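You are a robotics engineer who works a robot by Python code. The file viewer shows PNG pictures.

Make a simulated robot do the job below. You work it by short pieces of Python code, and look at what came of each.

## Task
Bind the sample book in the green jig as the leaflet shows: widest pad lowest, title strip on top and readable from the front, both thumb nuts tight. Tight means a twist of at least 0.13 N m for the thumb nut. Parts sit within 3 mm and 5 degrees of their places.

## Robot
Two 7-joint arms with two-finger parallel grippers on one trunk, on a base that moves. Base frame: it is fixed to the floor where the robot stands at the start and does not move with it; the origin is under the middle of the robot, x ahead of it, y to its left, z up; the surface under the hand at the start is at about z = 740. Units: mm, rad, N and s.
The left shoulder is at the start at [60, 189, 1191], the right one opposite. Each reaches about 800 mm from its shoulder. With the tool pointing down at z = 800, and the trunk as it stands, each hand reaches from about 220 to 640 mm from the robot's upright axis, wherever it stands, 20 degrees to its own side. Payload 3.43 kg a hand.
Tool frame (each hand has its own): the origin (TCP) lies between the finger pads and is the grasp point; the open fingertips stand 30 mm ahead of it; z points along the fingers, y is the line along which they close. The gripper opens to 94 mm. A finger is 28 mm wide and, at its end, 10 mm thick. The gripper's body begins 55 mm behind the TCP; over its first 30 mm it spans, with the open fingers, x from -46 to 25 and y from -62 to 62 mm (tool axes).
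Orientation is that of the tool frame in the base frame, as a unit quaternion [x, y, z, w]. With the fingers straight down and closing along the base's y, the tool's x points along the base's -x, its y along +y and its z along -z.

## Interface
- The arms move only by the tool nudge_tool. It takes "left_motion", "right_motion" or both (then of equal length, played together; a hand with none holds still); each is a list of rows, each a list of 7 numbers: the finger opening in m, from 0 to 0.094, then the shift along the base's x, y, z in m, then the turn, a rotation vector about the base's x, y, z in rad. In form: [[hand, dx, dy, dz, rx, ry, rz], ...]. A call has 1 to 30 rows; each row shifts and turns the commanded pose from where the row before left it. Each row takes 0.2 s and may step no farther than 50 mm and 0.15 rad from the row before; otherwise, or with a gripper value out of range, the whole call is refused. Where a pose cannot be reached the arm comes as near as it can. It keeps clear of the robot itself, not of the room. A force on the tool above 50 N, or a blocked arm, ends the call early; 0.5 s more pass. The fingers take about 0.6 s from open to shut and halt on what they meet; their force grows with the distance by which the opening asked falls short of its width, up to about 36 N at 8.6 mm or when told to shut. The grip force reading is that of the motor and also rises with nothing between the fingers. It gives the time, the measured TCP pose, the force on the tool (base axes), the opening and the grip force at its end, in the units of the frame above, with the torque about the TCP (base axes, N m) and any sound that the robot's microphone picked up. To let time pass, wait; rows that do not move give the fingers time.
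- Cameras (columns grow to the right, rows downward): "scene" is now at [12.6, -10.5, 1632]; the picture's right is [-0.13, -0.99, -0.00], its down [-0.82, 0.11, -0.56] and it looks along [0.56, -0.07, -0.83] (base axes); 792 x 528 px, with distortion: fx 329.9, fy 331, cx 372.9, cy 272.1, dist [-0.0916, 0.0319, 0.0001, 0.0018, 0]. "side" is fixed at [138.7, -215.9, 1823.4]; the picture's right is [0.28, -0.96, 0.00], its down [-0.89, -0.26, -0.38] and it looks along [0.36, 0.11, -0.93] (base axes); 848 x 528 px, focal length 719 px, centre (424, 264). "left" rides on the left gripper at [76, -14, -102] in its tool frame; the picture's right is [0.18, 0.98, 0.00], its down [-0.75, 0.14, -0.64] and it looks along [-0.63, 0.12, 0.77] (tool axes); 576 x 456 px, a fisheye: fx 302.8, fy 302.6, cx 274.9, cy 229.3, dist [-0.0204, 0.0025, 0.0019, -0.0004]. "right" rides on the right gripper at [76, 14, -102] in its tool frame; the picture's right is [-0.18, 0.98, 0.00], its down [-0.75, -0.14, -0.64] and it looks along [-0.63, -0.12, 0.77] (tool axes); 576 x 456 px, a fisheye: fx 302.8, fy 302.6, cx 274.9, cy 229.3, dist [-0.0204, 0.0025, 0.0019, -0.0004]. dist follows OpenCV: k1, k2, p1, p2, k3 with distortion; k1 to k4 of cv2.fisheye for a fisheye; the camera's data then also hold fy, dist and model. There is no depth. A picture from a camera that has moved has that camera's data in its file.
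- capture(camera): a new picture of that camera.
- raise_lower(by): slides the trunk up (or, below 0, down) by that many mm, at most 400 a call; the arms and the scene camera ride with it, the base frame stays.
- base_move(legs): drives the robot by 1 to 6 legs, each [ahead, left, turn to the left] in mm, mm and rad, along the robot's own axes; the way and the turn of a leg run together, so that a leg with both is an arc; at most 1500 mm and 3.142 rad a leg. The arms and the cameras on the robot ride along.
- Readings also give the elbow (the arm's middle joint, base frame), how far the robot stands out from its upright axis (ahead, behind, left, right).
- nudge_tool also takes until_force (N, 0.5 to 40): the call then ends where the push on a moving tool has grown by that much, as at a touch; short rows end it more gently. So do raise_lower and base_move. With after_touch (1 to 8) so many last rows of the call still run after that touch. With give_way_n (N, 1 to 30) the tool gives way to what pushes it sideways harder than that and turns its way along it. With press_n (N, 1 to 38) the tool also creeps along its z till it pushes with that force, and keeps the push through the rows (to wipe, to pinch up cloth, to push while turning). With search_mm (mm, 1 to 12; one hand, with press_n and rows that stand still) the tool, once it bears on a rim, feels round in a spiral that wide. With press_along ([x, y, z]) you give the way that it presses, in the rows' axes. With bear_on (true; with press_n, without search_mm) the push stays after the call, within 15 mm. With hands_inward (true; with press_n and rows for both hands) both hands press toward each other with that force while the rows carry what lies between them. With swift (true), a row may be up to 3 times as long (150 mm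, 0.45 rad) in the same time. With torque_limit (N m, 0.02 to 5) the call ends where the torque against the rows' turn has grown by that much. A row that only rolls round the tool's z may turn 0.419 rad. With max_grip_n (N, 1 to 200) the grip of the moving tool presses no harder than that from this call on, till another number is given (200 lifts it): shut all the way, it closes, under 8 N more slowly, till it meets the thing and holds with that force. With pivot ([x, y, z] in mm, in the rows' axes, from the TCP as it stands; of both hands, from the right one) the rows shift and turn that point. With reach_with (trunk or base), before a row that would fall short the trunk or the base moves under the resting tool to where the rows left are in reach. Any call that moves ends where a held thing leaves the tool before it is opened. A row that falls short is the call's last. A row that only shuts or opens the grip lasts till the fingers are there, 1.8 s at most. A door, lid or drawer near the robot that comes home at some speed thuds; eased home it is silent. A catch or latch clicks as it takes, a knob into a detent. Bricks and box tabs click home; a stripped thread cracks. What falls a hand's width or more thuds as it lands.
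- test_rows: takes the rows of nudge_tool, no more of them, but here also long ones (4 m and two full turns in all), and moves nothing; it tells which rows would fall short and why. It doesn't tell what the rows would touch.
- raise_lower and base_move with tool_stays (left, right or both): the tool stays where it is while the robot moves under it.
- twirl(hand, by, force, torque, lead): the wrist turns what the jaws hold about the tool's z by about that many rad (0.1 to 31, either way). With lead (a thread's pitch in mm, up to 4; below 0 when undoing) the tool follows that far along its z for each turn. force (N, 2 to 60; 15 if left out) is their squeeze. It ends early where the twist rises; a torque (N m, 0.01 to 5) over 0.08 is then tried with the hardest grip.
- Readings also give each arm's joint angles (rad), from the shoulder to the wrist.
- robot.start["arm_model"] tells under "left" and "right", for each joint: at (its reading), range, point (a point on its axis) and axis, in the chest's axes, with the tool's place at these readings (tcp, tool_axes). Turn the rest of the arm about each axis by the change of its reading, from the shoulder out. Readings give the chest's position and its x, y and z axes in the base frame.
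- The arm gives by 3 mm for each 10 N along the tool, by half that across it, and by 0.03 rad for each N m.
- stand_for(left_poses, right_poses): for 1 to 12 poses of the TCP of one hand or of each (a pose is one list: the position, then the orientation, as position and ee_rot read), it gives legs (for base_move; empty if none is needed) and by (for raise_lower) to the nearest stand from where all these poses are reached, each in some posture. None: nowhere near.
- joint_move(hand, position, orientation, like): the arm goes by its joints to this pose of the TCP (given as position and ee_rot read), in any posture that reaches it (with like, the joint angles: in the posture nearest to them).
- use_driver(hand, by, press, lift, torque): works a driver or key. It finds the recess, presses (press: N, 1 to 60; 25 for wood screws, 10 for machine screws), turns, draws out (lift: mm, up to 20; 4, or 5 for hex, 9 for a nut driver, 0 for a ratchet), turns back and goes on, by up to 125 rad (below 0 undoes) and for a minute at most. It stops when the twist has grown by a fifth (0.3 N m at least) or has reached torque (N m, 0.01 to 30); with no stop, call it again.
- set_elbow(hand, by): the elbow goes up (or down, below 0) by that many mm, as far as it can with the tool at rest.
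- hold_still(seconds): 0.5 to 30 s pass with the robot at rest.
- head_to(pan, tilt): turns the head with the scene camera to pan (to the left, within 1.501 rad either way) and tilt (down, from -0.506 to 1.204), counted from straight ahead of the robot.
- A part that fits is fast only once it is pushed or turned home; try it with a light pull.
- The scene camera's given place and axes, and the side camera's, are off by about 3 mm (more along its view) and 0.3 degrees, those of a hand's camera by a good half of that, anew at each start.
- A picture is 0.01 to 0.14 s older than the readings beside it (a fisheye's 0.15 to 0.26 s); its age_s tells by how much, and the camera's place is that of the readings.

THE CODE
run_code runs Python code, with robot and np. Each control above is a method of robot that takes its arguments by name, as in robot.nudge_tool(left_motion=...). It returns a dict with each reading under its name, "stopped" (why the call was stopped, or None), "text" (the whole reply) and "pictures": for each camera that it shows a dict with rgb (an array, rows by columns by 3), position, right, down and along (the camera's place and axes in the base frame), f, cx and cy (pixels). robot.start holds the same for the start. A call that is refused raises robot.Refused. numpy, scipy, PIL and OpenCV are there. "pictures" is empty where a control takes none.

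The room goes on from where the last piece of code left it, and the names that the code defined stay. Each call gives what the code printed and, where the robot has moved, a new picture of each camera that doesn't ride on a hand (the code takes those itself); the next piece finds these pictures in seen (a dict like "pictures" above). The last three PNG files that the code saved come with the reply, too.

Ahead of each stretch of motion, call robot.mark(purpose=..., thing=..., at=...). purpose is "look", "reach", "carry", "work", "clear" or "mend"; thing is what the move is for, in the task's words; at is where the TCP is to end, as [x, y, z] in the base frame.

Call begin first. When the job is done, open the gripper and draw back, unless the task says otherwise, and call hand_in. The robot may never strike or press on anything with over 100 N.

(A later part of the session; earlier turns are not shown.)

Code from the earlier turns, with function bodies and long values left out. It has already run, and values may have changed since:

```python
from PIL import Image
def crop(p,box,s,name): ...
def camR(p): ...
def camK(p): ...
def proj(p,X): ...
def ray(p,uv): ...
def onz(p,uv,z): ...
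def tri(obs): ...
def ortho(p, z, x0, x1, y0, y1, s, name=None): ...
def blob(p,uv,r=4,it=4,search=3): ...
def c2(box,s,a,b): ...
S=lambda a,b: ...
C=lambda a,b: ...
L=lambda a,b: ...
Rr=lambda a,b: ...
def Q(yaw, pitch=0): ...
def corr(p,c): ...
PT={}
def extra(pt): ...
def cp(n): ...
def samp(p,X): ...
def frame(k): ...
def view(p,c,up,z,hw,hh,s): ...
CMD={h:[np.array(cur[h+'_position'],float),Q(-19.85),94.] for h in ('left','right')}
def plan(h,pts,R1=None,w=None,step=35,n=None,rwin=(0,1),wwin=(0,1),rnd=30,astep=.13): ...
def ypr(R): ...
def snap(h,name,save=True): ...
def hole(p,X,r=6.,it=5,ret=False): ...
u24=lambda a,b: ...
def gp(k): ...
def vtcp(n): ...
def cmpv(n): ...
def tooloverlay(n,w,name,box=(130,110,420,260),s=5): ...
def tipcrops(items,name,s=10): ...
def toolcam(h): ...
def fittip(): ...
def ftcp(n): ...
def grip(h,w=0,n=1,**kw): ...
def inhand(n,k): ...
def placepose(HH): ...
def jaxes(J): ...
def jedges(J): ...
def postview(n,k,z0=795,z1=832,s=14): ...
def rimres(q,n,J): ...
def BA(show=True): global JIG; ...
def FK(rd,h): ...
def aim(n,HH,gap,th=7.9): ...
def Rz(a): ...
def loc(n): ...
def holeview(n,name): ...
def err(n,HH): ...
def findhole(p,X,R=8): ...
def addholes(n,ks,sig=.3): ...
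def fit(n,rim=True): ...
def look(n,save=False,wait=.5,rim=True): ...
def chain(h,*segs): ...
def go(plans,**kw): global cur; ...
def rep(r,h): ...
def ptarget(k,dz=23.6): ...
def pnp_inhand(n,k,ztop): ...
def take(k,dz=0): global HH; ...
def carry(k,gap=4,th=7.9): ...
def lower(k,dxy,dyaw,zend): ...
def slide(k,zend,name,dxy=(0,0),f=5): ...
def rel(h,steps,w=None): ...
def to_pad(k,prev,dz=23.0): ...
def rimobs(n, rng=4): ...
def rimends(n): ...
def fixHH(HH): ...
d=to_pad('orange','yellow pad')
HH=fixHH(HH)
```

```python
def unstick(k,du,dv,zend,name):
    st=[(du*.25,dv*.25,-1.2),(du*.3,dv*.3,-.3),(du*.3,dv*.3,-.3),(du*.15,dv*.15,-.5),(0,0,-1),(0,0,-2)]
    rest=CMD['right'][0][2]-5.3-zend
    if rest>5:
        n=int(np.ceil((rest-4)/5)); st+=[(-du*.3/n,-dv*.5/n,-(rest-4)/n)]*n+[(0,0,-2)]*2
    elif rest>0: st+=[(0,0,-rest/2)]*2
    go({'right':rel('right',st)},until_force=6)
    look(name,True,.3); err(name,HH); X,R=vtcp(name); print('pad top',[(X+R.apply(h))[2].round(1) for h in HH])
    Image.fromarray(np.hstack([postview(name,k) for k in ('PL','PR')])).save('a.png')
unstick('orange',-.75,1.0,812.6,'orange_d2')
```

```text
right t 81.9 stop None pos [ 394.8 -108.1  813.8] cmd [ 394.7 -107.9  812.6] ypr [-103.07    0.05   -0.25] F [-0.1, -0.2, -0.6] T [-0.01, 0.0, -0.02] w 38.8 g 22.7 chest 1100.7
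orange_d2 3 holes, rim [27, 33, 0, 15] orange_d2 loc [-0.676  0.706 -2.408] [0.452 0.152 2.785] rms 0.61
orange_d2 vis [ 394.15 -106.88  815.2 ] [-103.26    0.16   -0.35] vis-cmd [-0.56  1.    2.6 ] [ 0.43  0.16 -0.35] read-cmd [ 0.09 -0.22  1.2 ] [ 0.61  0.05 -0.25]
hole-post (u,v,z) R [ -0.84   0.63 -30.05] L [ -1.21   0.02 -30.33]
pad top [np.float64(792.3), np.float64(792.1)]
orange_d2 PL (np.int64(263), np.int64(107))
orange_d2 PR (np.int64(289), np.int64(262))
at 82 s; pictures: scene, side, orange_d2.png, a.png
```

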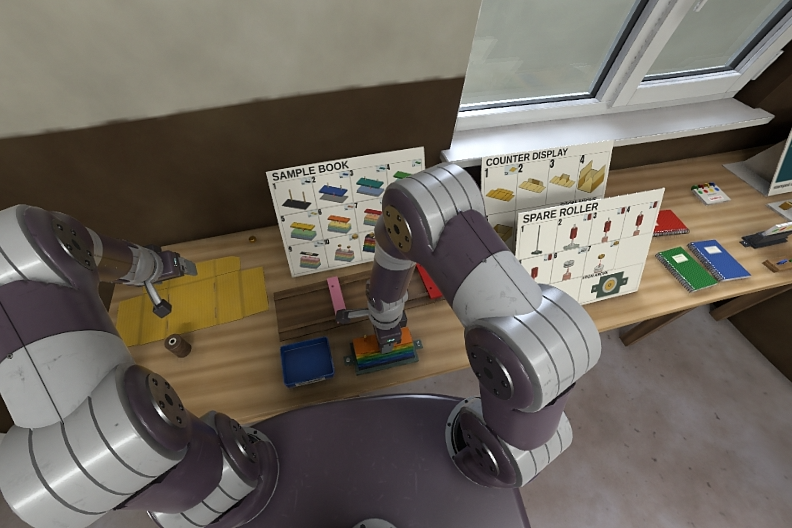

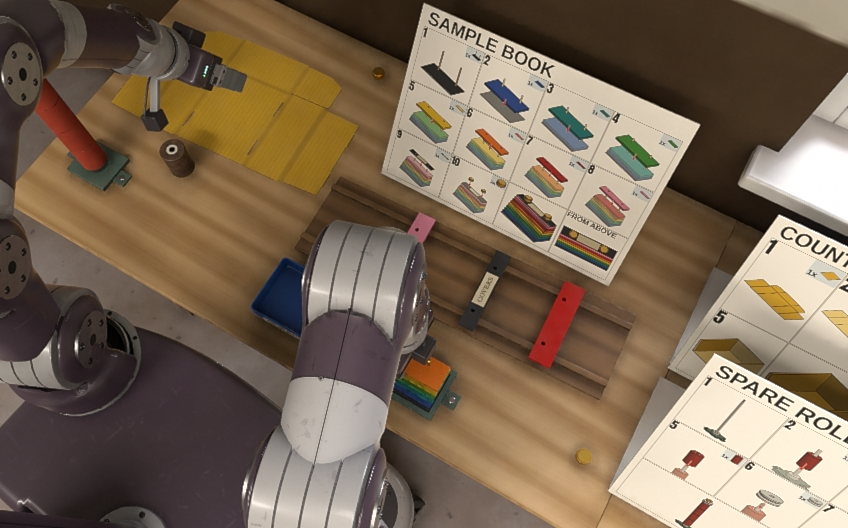

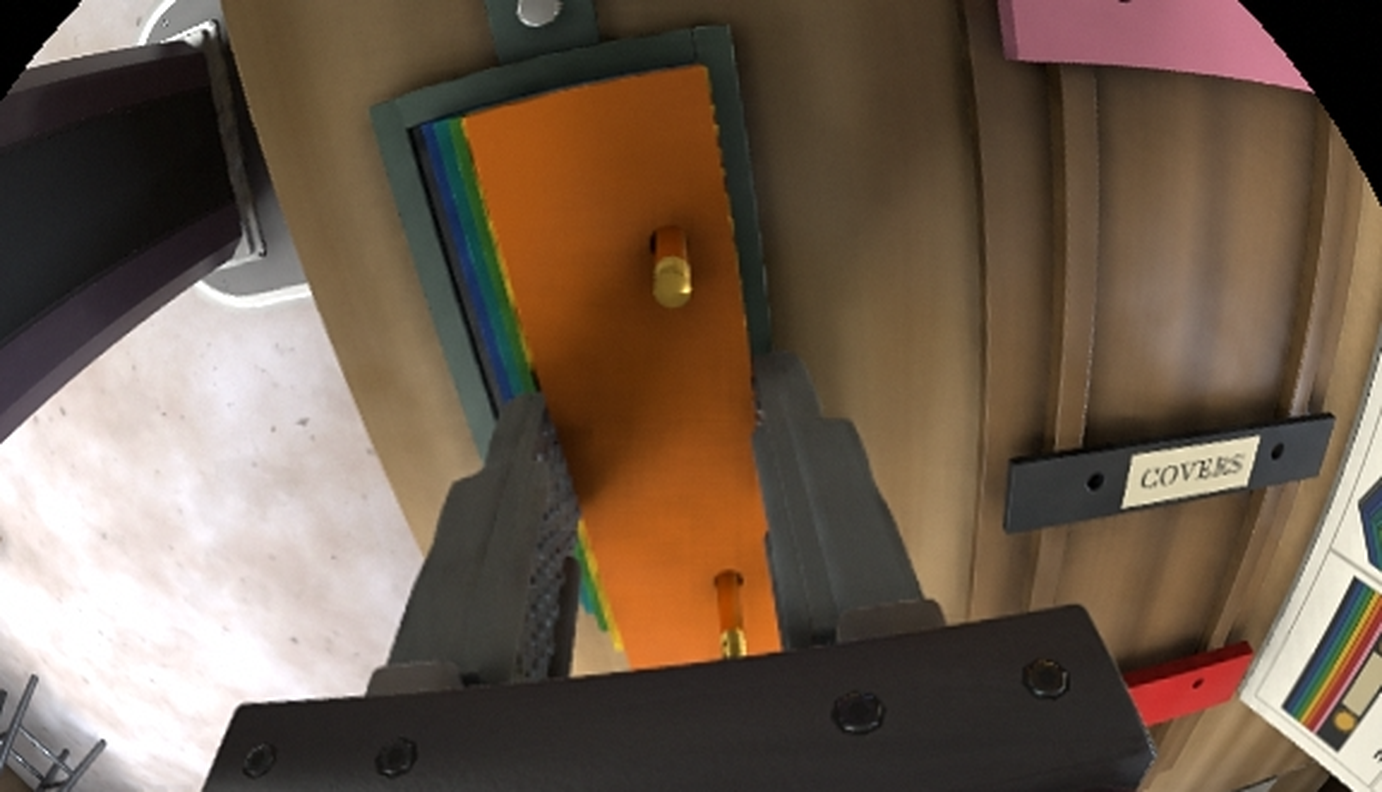

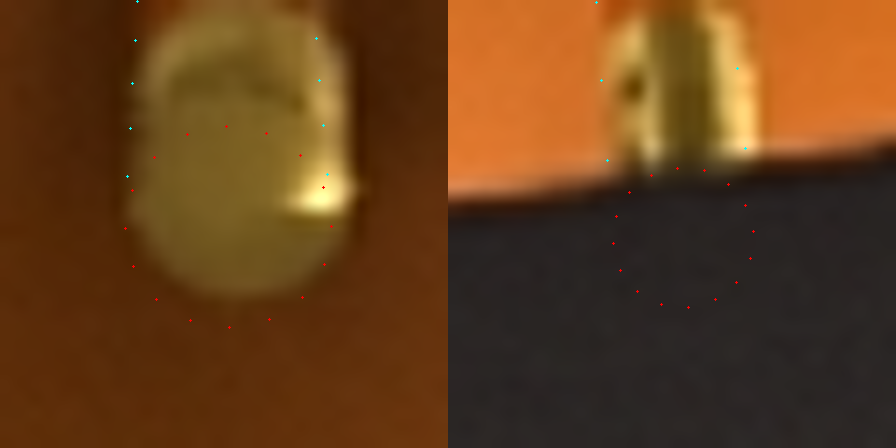

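```python
PT0={k:PT[k].copy() for k in ('PL','PR')}
def setposts(du,dv):
    c,u,v=frame('jig')
    for k in PT0: PT[k]=PT0[k]+u*du+v*dv
setposts(-.65,.3)
ROFF=np.array([-.7,1.1,.5]); JOFF=np.array([-.65,.75,.8]); JYAW=.2
d=to_pad('red','orange pad')
assert np.abs(d).max()<3.5
take('red',float(d[2]*.6+.2)); HH=fixHH(HH); carry('red')
```

```text
right t 82.7 stop None pos [ 394.  -107.9  817. ] cmd [ 394.7 -107.9  814.6] ypr [-103.24   -0.05    0.25] F [-0.3, -0.6, -0.1] T [-0.01, 0.04, 0.01] w 48.1 g 0.0 chest 1100.7
18 every row is in reach
right t 86.8 stop None pos [ 516.7 -315.8  783.9] cmd [ 517.6 -316.8  782.8] ypr [-11.48   0.11  -0.01] F [-0.1, 0.1, 0.7] T [-0.01, 0.0, 0.03] w 48.1 g 0.1 chest 1100.4
red_a 4 holes, rim [0, 0, 0, 0] red_a loc [-0.95  -0.578 -0.396] [-0.674  0.8    0.182] rms 0.73
red_a vis [ 516.22 -315.64  783.75] [-11.52   0.16   0.03] vis-cmd [-1.35  1.14  0.91] [-0.02  0.16  0.03] read-cmd [-0.86  0.98  1.06] [ 0.02  0.11 -0.01]
to target [ 0.645 -0.041 -0.411]
right t 87.6 stop None pos [ 516.8 -315.9  784.1] cmd [ 517.6 -316.8  782.8] ypr [-11.14   0.23  -0.02] F [-0.9, 0.6, -0.4] T [-0.05, -0.01, -0.02] w 33.9 g 22.6 chest 1100.4
red_g 2 holes, rim [0, 0, 0, 0] red_g loc [ 0.324 -1.225  0.404] [-0.572 -0.365  3.506] rms 0.47
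red_g vis [ 516.33 -315.83  783.38] [-10.99   0.37  -0.14] vis-cmd [-1.23  0.95  0.59] [ 0.51  0.37 -0.14] read-cmd [-0.76  0.88  1.31] [ 0.36  0.23 -0.02]
in hand [array([-41.178,   5.874,  22.774]), array([39.45 ,  5.741, 23.276])] 80.62979451272173
16 every row is in reach
right t 91.1 stop None pos [ 395.8 -105.1  854.9] cmd [ 397.6 -106.   854.6] ypr [-103.97   -0.07    0.09] F [-0.4, 0.7, -0.3] T [0.01, -0.02, 0.03] w 33.9 g 23.4 chest 1099.6
red_j 2 holes, rim [33, 34, 0, 18] red_j loc [ 0.829  1.283 -2.319] [0.377 1.493 0.294] rms 0.54
red_j vis [ 396.56 -105.36  857.94] [-104.05    0.02   -0.14] vis-cmd [-1.07  0.6   3.39] [ 0.07  0.02 -0.14] read-cmd [-1.83  0.86  0.34] [ 0.15 -0.07  0.09]
in hand now [array([-40.824,   5.797,  22.33 ]), array([39.155,  5.759, 22.831])]
hole-post (u,v,z) R [ 0.44 -0.52 13.23] L [ 0.06 -0.34 12.72]
(array([ 0.417,  0.15 , -2.585]), np.float64(0.1287898871148201))
at 91 s; pictures: scene, side, red_a.png, red_j.png, a.png
```

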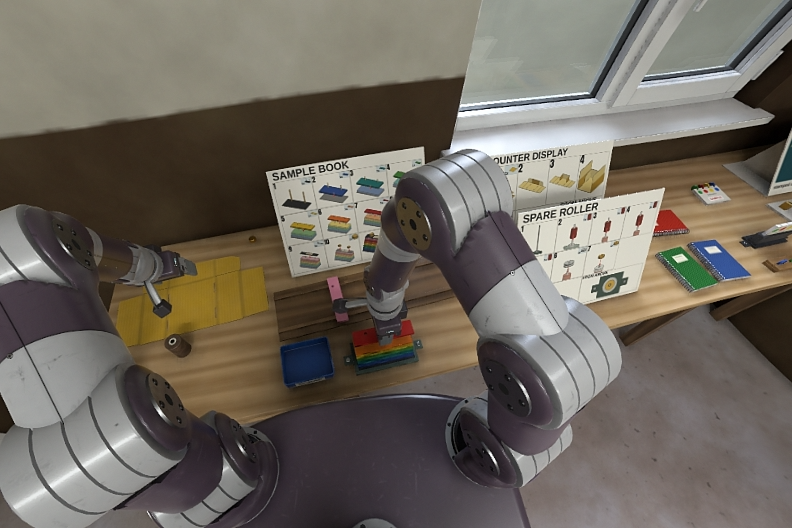

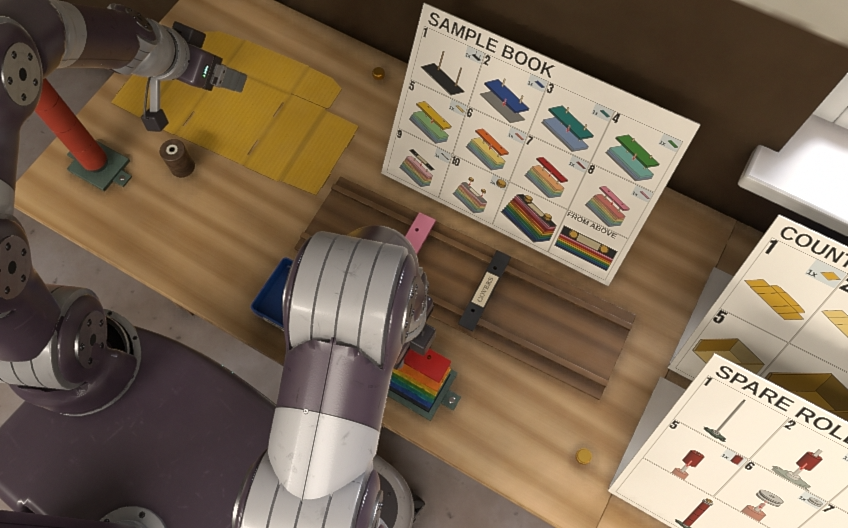

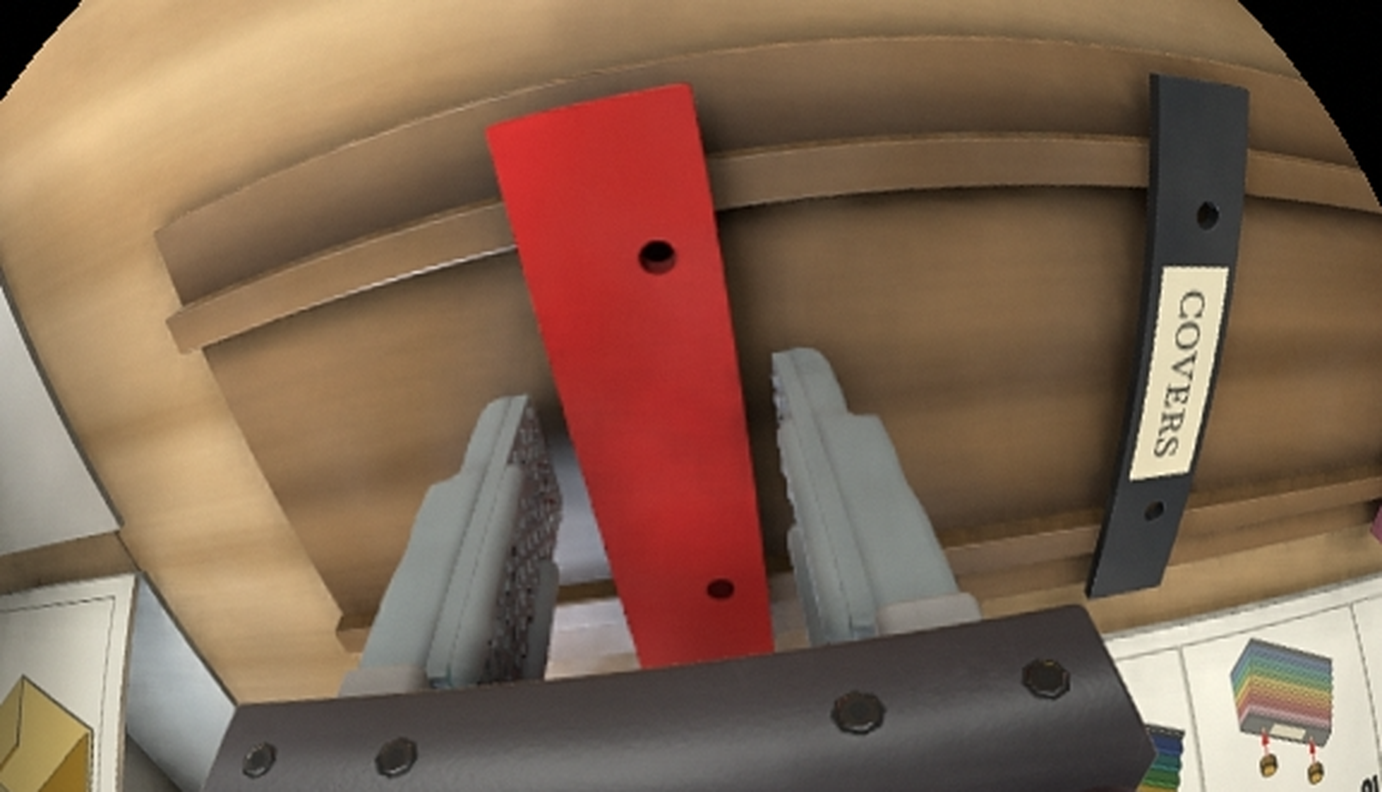

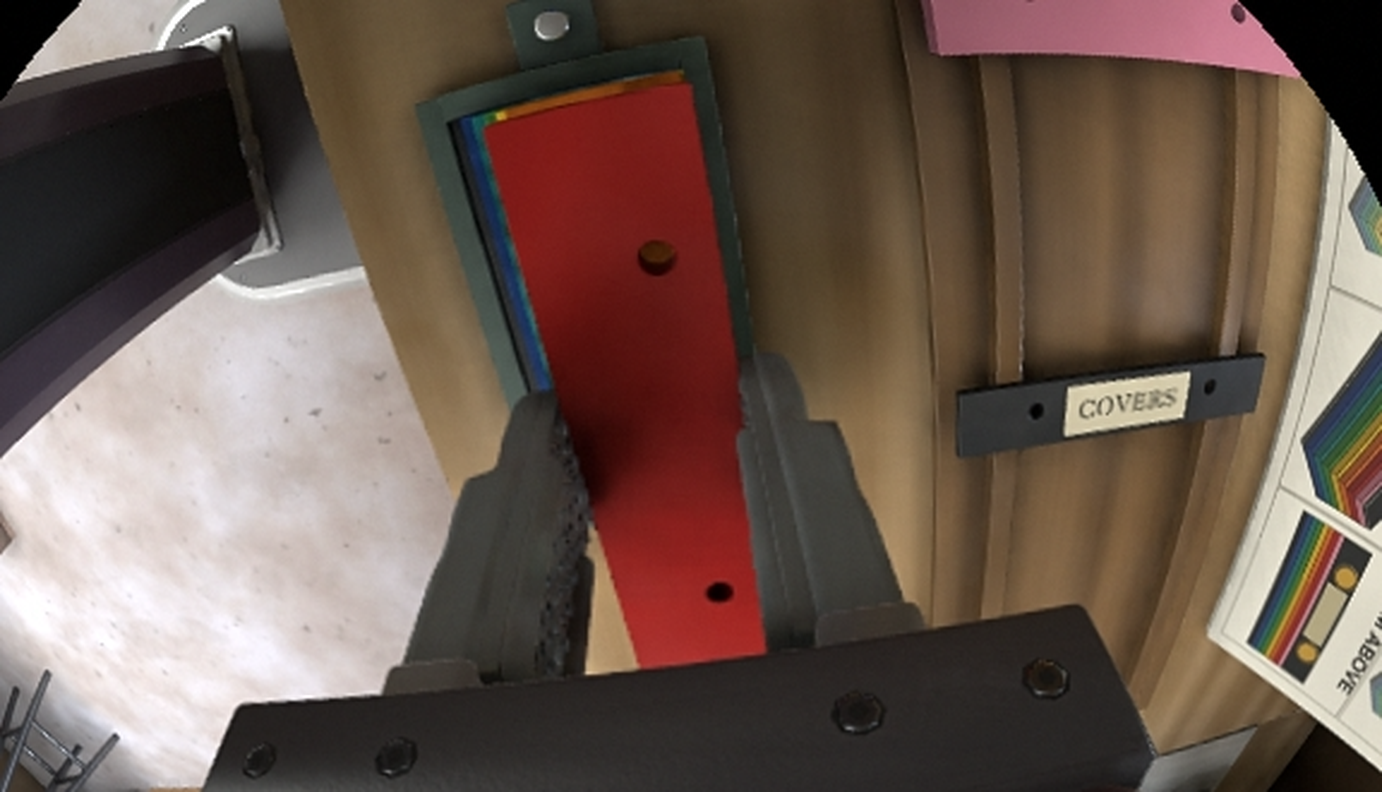

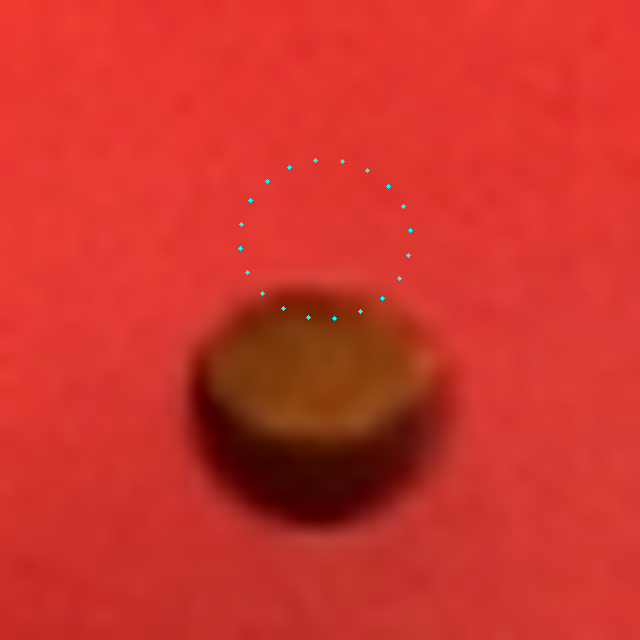

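```python
lower('red',(.5,.2),.1,819.2)
Image.fromarray(np.hstack([postview('red_d',k) for k in ('PL','PR')])).save('a.png')
```

```text
right t 93.0 stop stopped in row 7 (right hand): the force on the tool changed by as much as was asked; the commanded pose now lies on the row's line, as far along as the tool got pos [ 397.7 -104.9  841.5] cmd [ 398.1 -105.8  840.3] ypr [-103.81    0.      0.  ] F [0.3, -0.3, -0.1] T [0.0, 0.01, 0.02] w 33.9 g 22.9 chest 1099.5
red_d 2 holes, rim [30, 34, 0, 18] red_d loc [-0.203  0.771 -0.186] [0.146 1.271 2.059] rms 0.51
red_d vis [ 397.89 -105.62  840.03] [-103.98   -0.02   -0.13] vis-cmd [-0.24  0.14 -0.27] [ 0.04 -0.02 -0.13] read-cmd [-0.43  0.86  1.2 ] [0.21 0.   0.  ]
hole-post (u,v,z) R [ 0.38  0.87 -4.66] L [ 0.01  0.96 -5.22]
pad top z [np.float64(817.7), np.float64(817.2)]
red_d PL (np.int64(254), np.int64(92))
red_d PR (np.int64(282), np.int64(231))
at 93 s; pictures: scene, side, red_d.png, a.png
```

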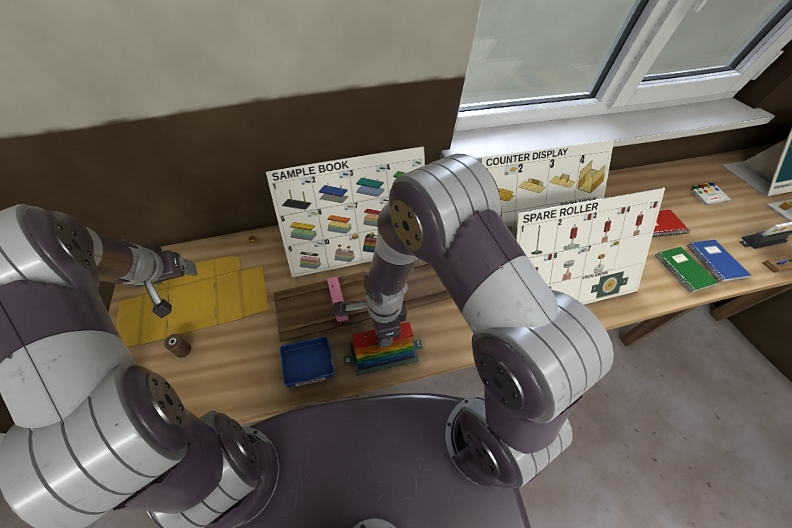

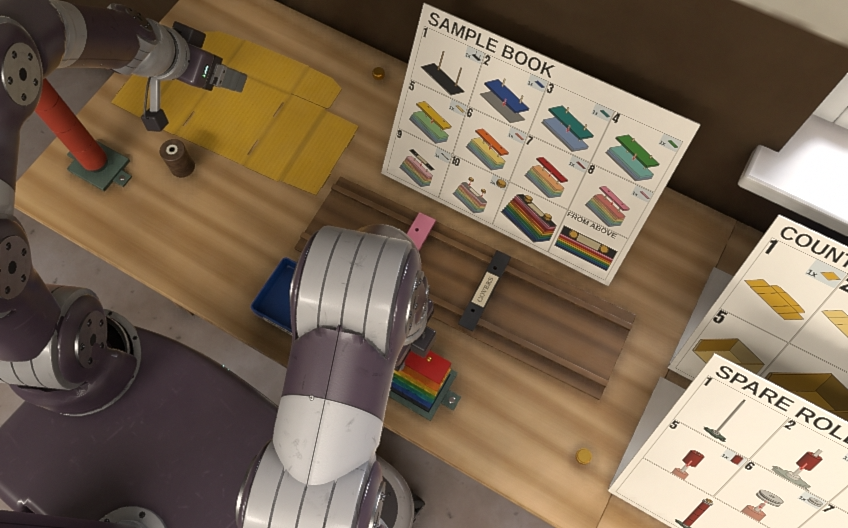

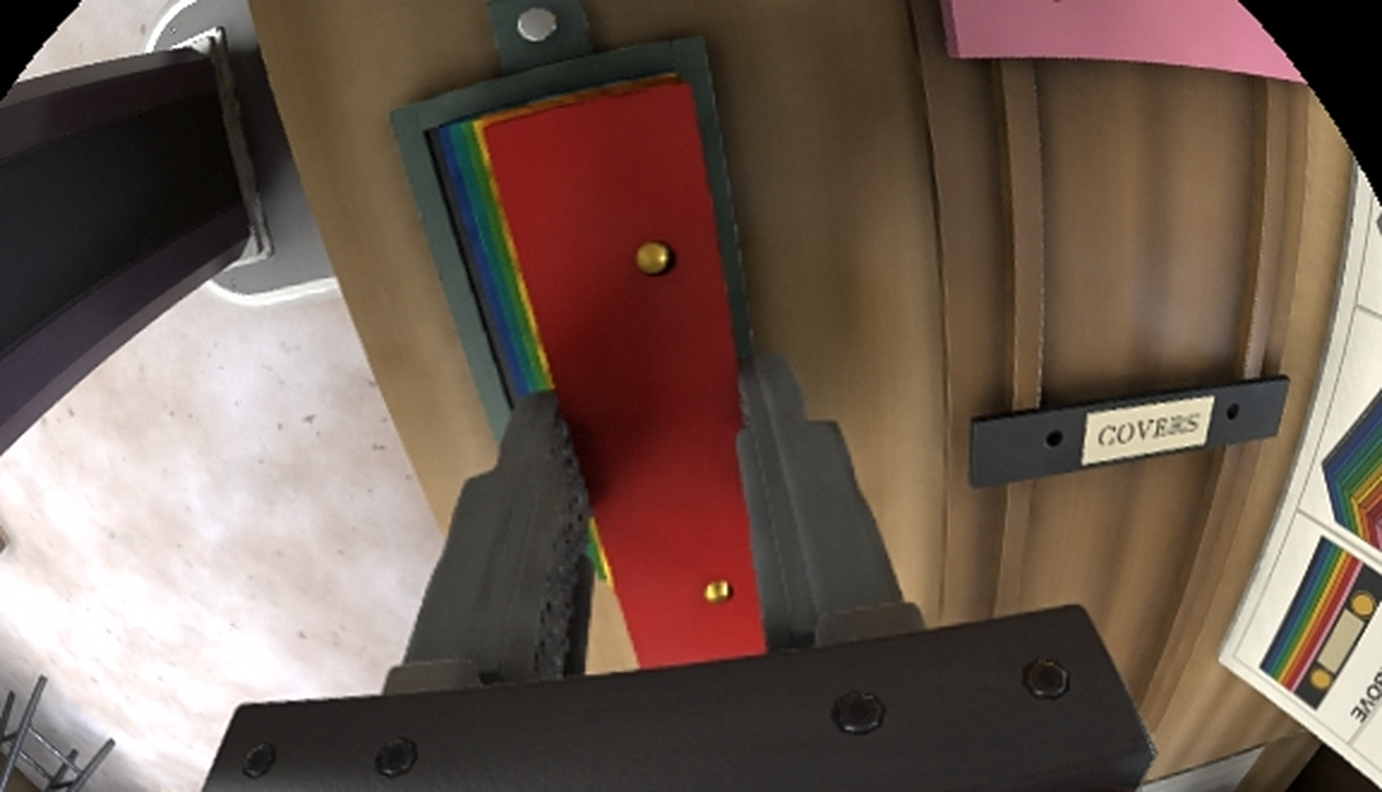

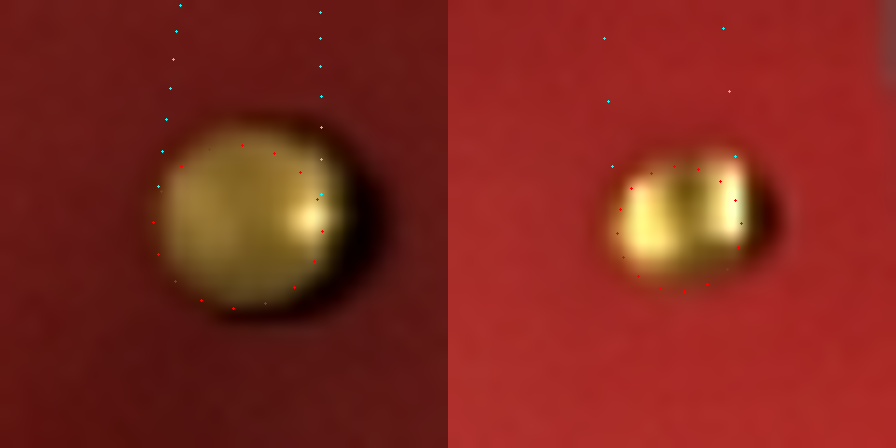

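```python
unstick('red',-.55,-1.05,820.7,'red_d2')
```

```text
right t 95.7 stop None pos [ 396.3 -103.9  821.3] cmd [ 397.7 -105.3  820.7] ypr [-103.97   -0.07    0.09] F [-0.3, -1.1, 0.6] T [0.0, -0.01, -0.05] w 33.9 g 22.9 chest 1099.6
red_d2 2 holes, rim [27, 34, 0, 18] red_d2 loc [ 0.26   0.138 -0.25 ] [-0.361  4.43   1.958] rms 0.58
red_d2 vis [ 396.65 -104.37  820.82] [-103.99   -0.05   -0.17] vis-cmd [-1.06  0.89  0.12] [ 0.03 -0.05 -0.17] read-cmd [-1.41  1.36  0.6 ] [ 0.05 -0.07  0.09]
hole-post (u,v,z) R [ -0.51  -0.65 -23.85] L [ -0.88  -0.55 -24.45]
pad top [np.float64(798.5), np.float64(797.9)]
red_d2 PL (np.int64(258), np.int64(108))
red_d2 PR (np.int64(287), np.int64(257))
at 96 s; pictures: scene, side, red_d2.png, a.png
```

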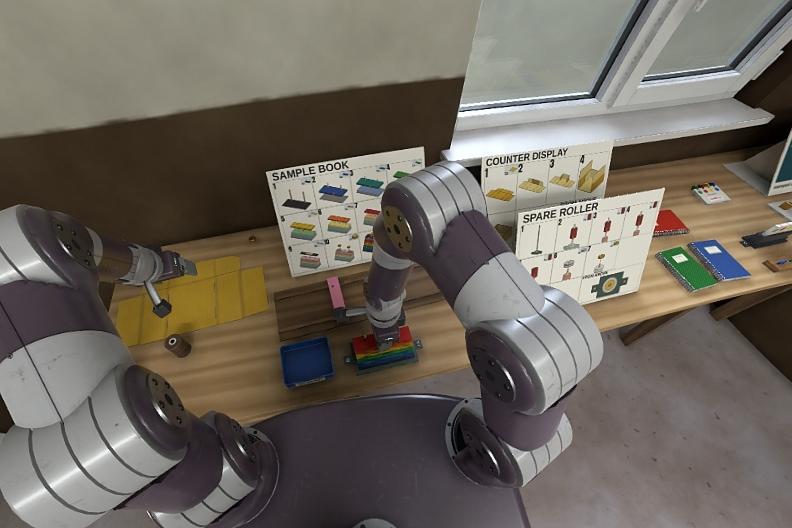

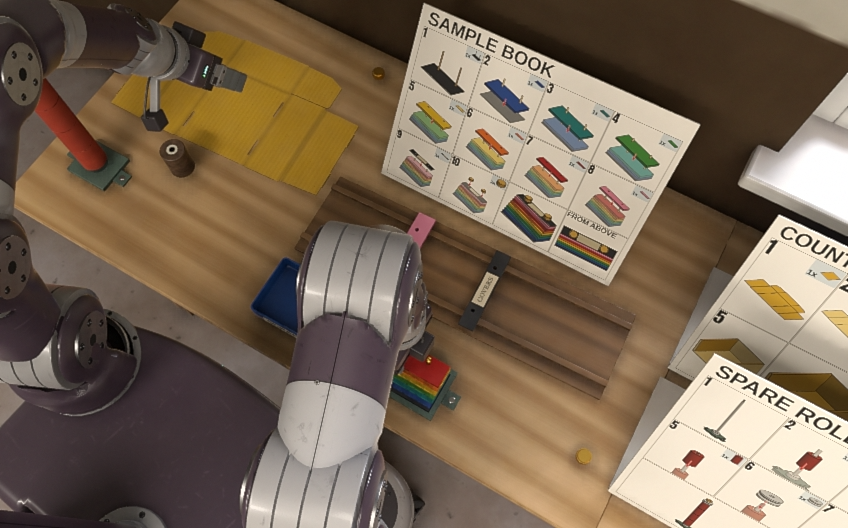

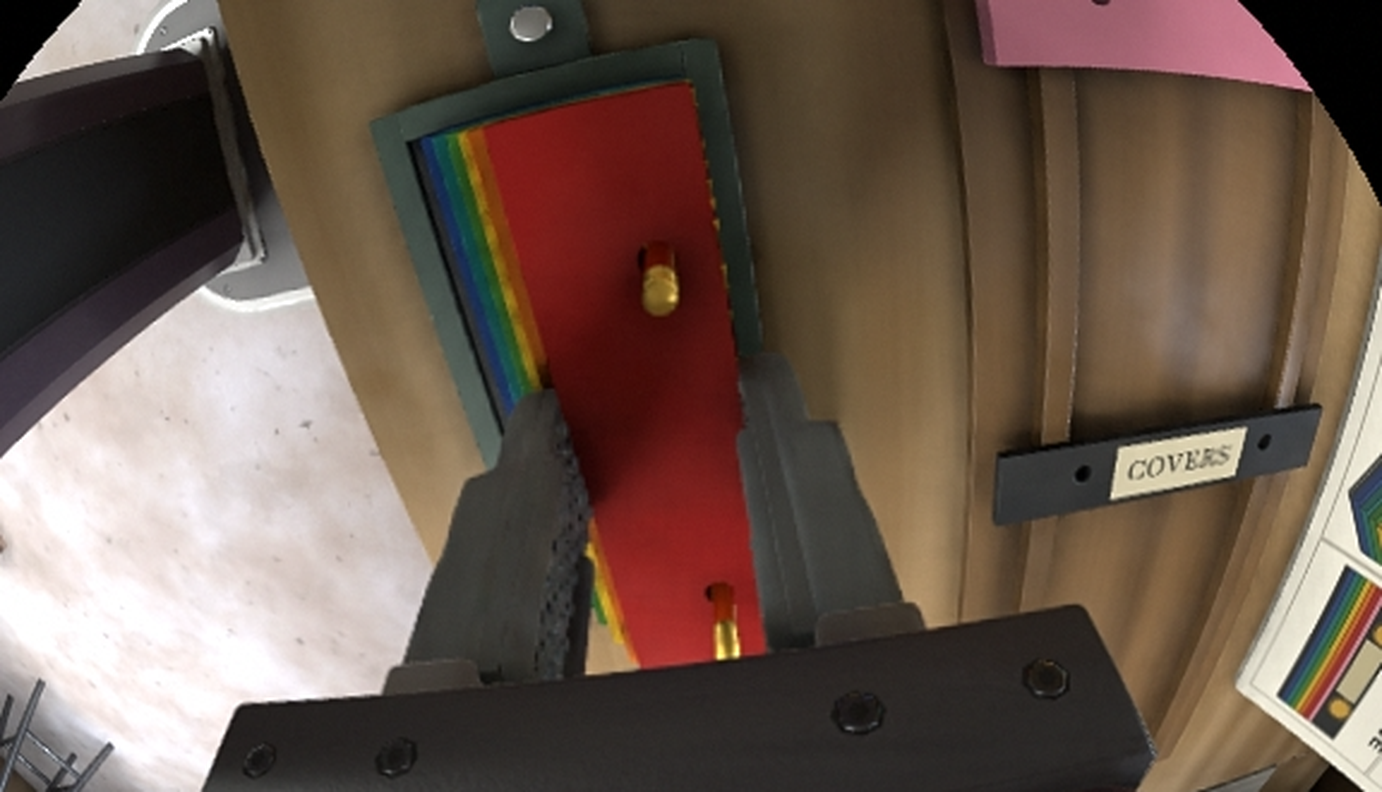

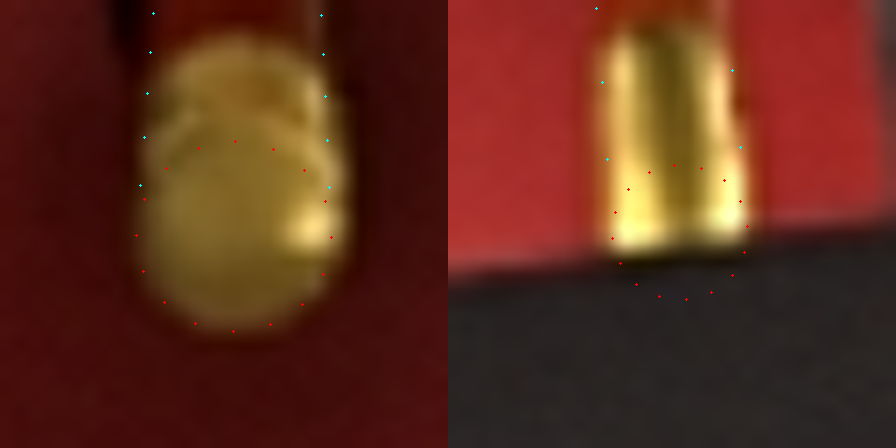

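```python
setposts(-.7,.4)
ROFF=np.array([-.7,1.6,-.5]); JOFF=np.array([-.65,.7,.3]); JYAW=.15
d=to_pad('pink','red pad')
assert np.abs(d).max()<3.5
take('pink',float(d[2]*.6+.2)); HH=fixHH(HH); carry('pink')
```

```text
right t 96.7 stop None pos [ 396.5 -105.4  823.6] cmd [ 397.7 -105.3  822.7] ypr [-103.97   -0.07    0.09] F [-0.4, -0.3, -0.3] T [0.0, 0.0, 0.01] w 42.8 g 0.0 chest 1099.6
18 every row is in reach
right t 100.7 stop None pos [568.1 -60.2 783.4] cmd [569.5 -60.6 783.8] ypr [-11.25   0.11  -0.01] F [0.3, 0.5, 0.1] T [-0.01, 0.02, 0.01] w 42.8 g 0.1 chest 1100.6
pink_a 4 holes, rim [0, 0, 0, 0] pink_a loc [ 0.677 -0.181  1.646] [-0.359  0.534  1.043] rms 0.52
pink_a vis [569.09 -58.88 782.8 ] [-11.26   0.21  -0.14] vis-cmd [-0.37  1.72 -1.03] [ 0.24  0.21 -0.14] read-cmd [-1.37  0.4  -0.43] [ 0.25  0.11 -0.01]
to target [-0.327 -0.12   0.528]
right t 101.4 stop None pos [568.2 -60.6 783.9] cmd [569.5 -60.6 784.3] ypr [-11.25   0.22  -0.14] F [-0.2, -0.2, 0.5] T [0.02, -0.01, 0.0] w 28.7 g 22.3 chest 1100.6
pink_g 2 holes, rim [0, 0, 0, 0] pink_g loc [ 0.454 -0.856  0.082] [-0.176 -1.286 -3.469] rms 0.38
pink_g vis [568.9  -58.62 783.2 ] [-11.27   0.33  -0.1 ] vis-cmd [-0.57  1.98 -1.14] [ 0.23  0.33 -0.1 ] read-cmd [-1.27  0.   -0.45] [ 0.25  0.22 -0.14]
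in hand [array([-40.946,   3.369,  22.637]), array([40.045,  3.319, 23.102])] 80.99261626122032
16 every row is in reach
right t 105.1 stop None pos [ 400.3 -107.9  855. ] cmd [ 399.9 -107.1  854.6] ypr [-103.81    0.07   -0.09] F [-0.3, 0.3, -0.6] T [-0.01, -0.01, -0.04] w 28.7 g 22.7 chest 1100.8
pink_j 2 holes, rim [32, 38, 0, 18] pink_j loc [-0.812  0.803 -0.07 ] [0.202 2.61  3.099] rms 0.49
pink_j vis [ 399.61 -107.22  854.59] [-103.79    0.11   -0.17] vis-cmd [-0.33 -0.15  0.02] [ 0.22  0.11 -0.17] read-cmd [ 0.36 -0.83  0.43] [ 0.2   0.07 -0.09]
in hand now [array([-40.289,   3.251,  21.862]), array([39.933,  3.412, 22.323])]
hole-post (u,v,z) R [ 0.96  0.48 10.28] L [0.44 0.39 9.95]
(array([-0.32 ,  0.854,  0.275]), np.float64(-0.06862519321451543))
at 105 s; pictures: scene, side, pink_a.png, pink_j.png, a.png
```

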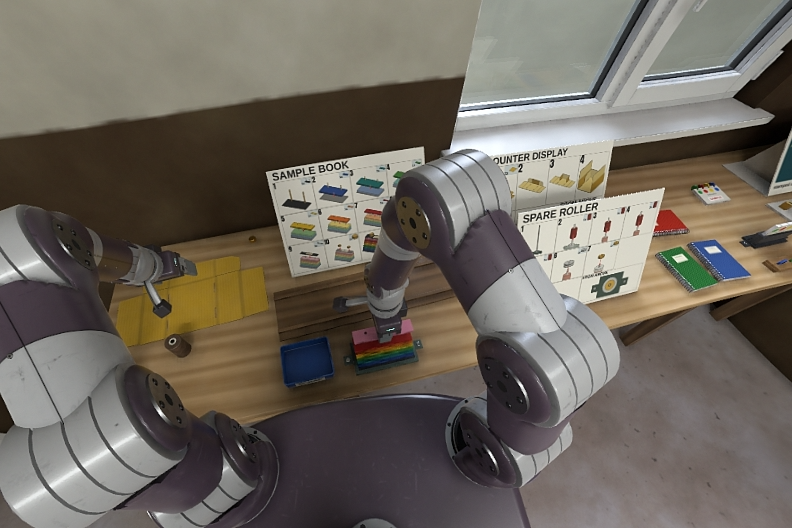

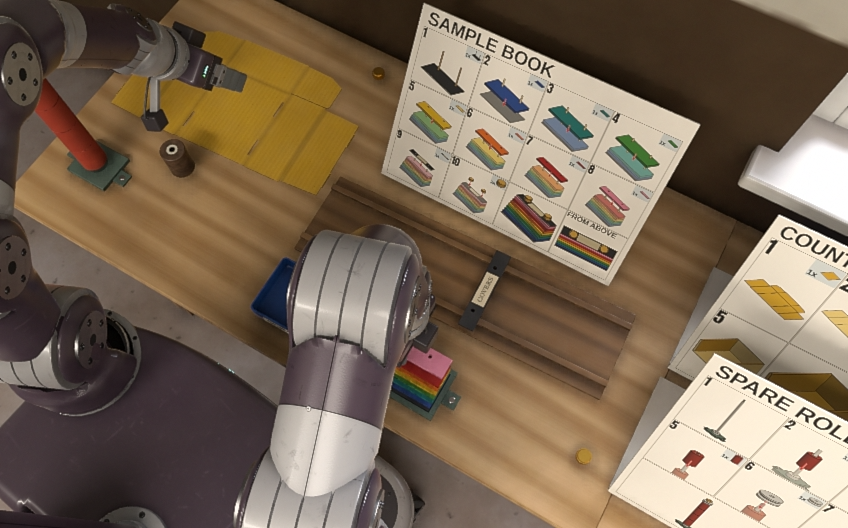

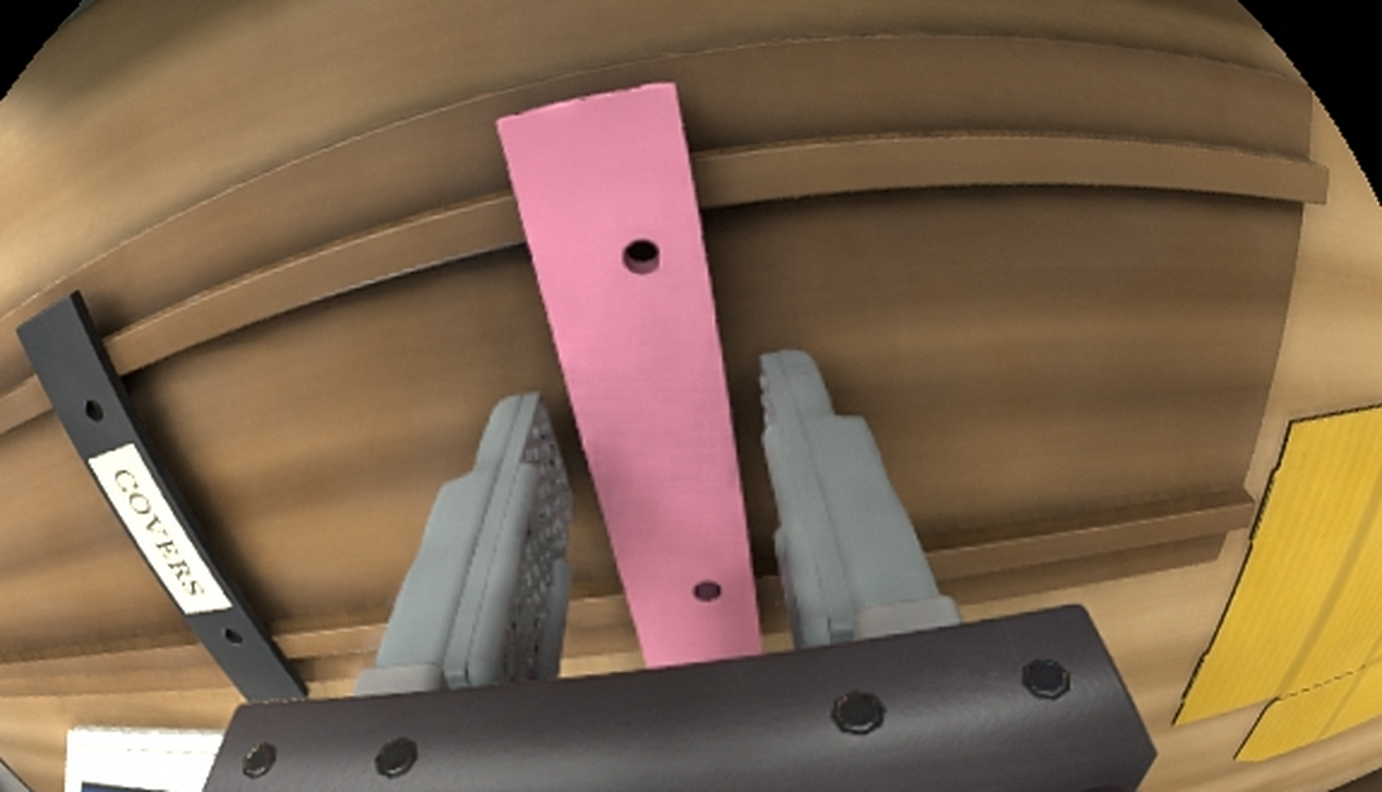

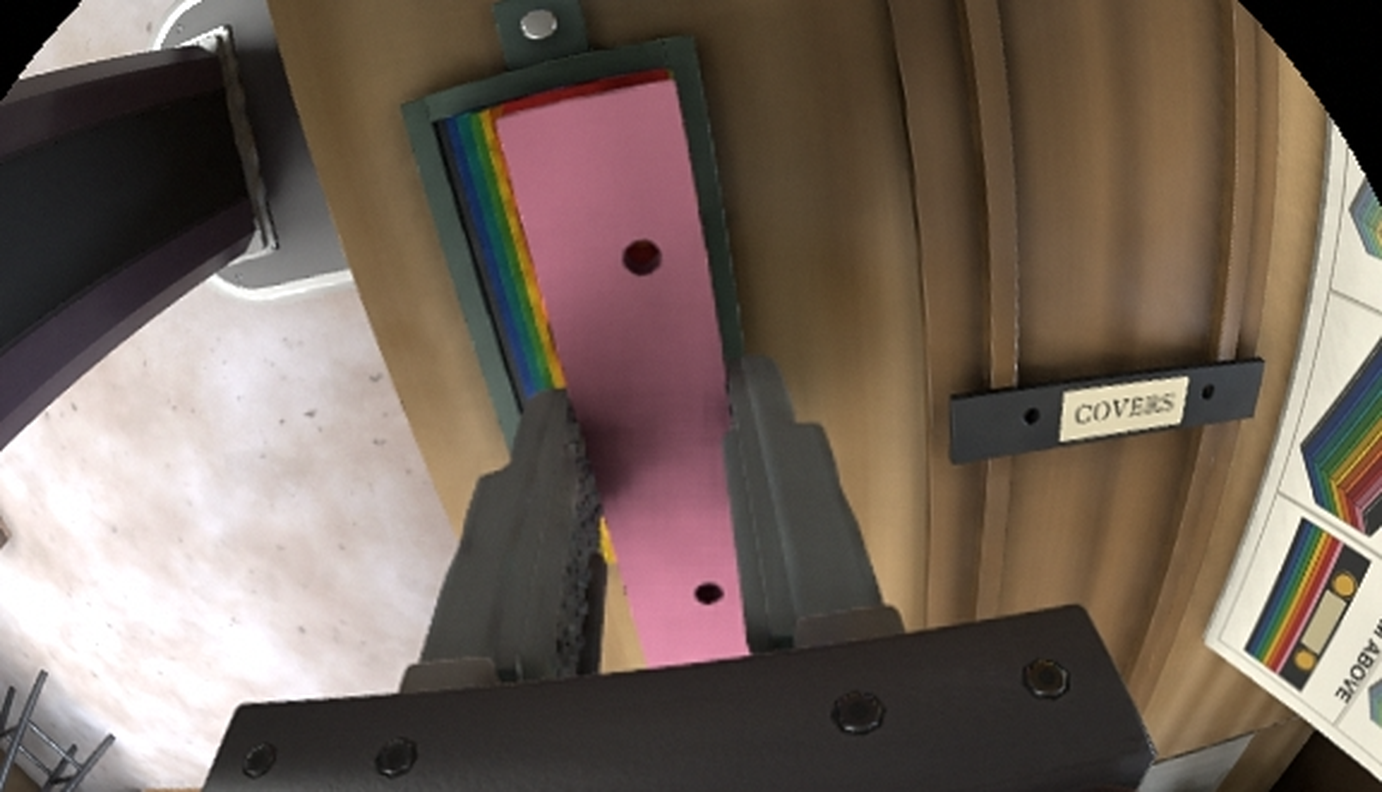

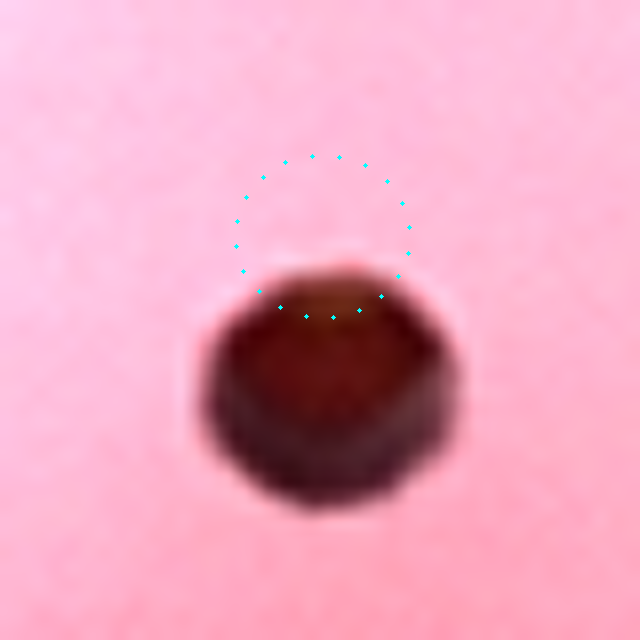

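```python
lower('pink',(-.2,.38),0,828.2)
Image.fromarray(np.hstack([postview('pink_d',k) for k in ('PL','PR')])).save('a.png')
```

```text
right t 107.1 stop None pos [ 398.1 -106.2  828.8] cmd [ 399.7 -106.7  828.2] ypr [-103.81    0.07   -0.09] F [1.2, -0.8, 3.7] T [-0.03, 0.07, 0.0] w 28.7 g 22.3 chest 1100.8
pink_d 2 holes, rim [28, 36, 0, 18] pink_d loc [ 0.198  0.945 -0.697] [-0.029  1.734  3.076] rms 0.51
pink_d vis [ 398.97 -106.66  829.22] [-103.77    0.14   -0.13] vis-cmd [-0.77  0.03  1.02] [ 0.24  0.14 -0.13] read-cmd [-1.64  0.49  0.6 ] [ 0.2   0.07 -0.09]
hole-post (u,v,z) R [  0.55  -0.23 -15.11] L [  0.03  -0.37 -15.41]
pad top z [np.float64(807.3), np.float64(807.0)]
pink_d PL (np.int64(251), np.int64(98))
pink_d PR (np.int64(280), np.int64(244))
at 107 s; pictures: scene, side, pink_d.png, a.png
```

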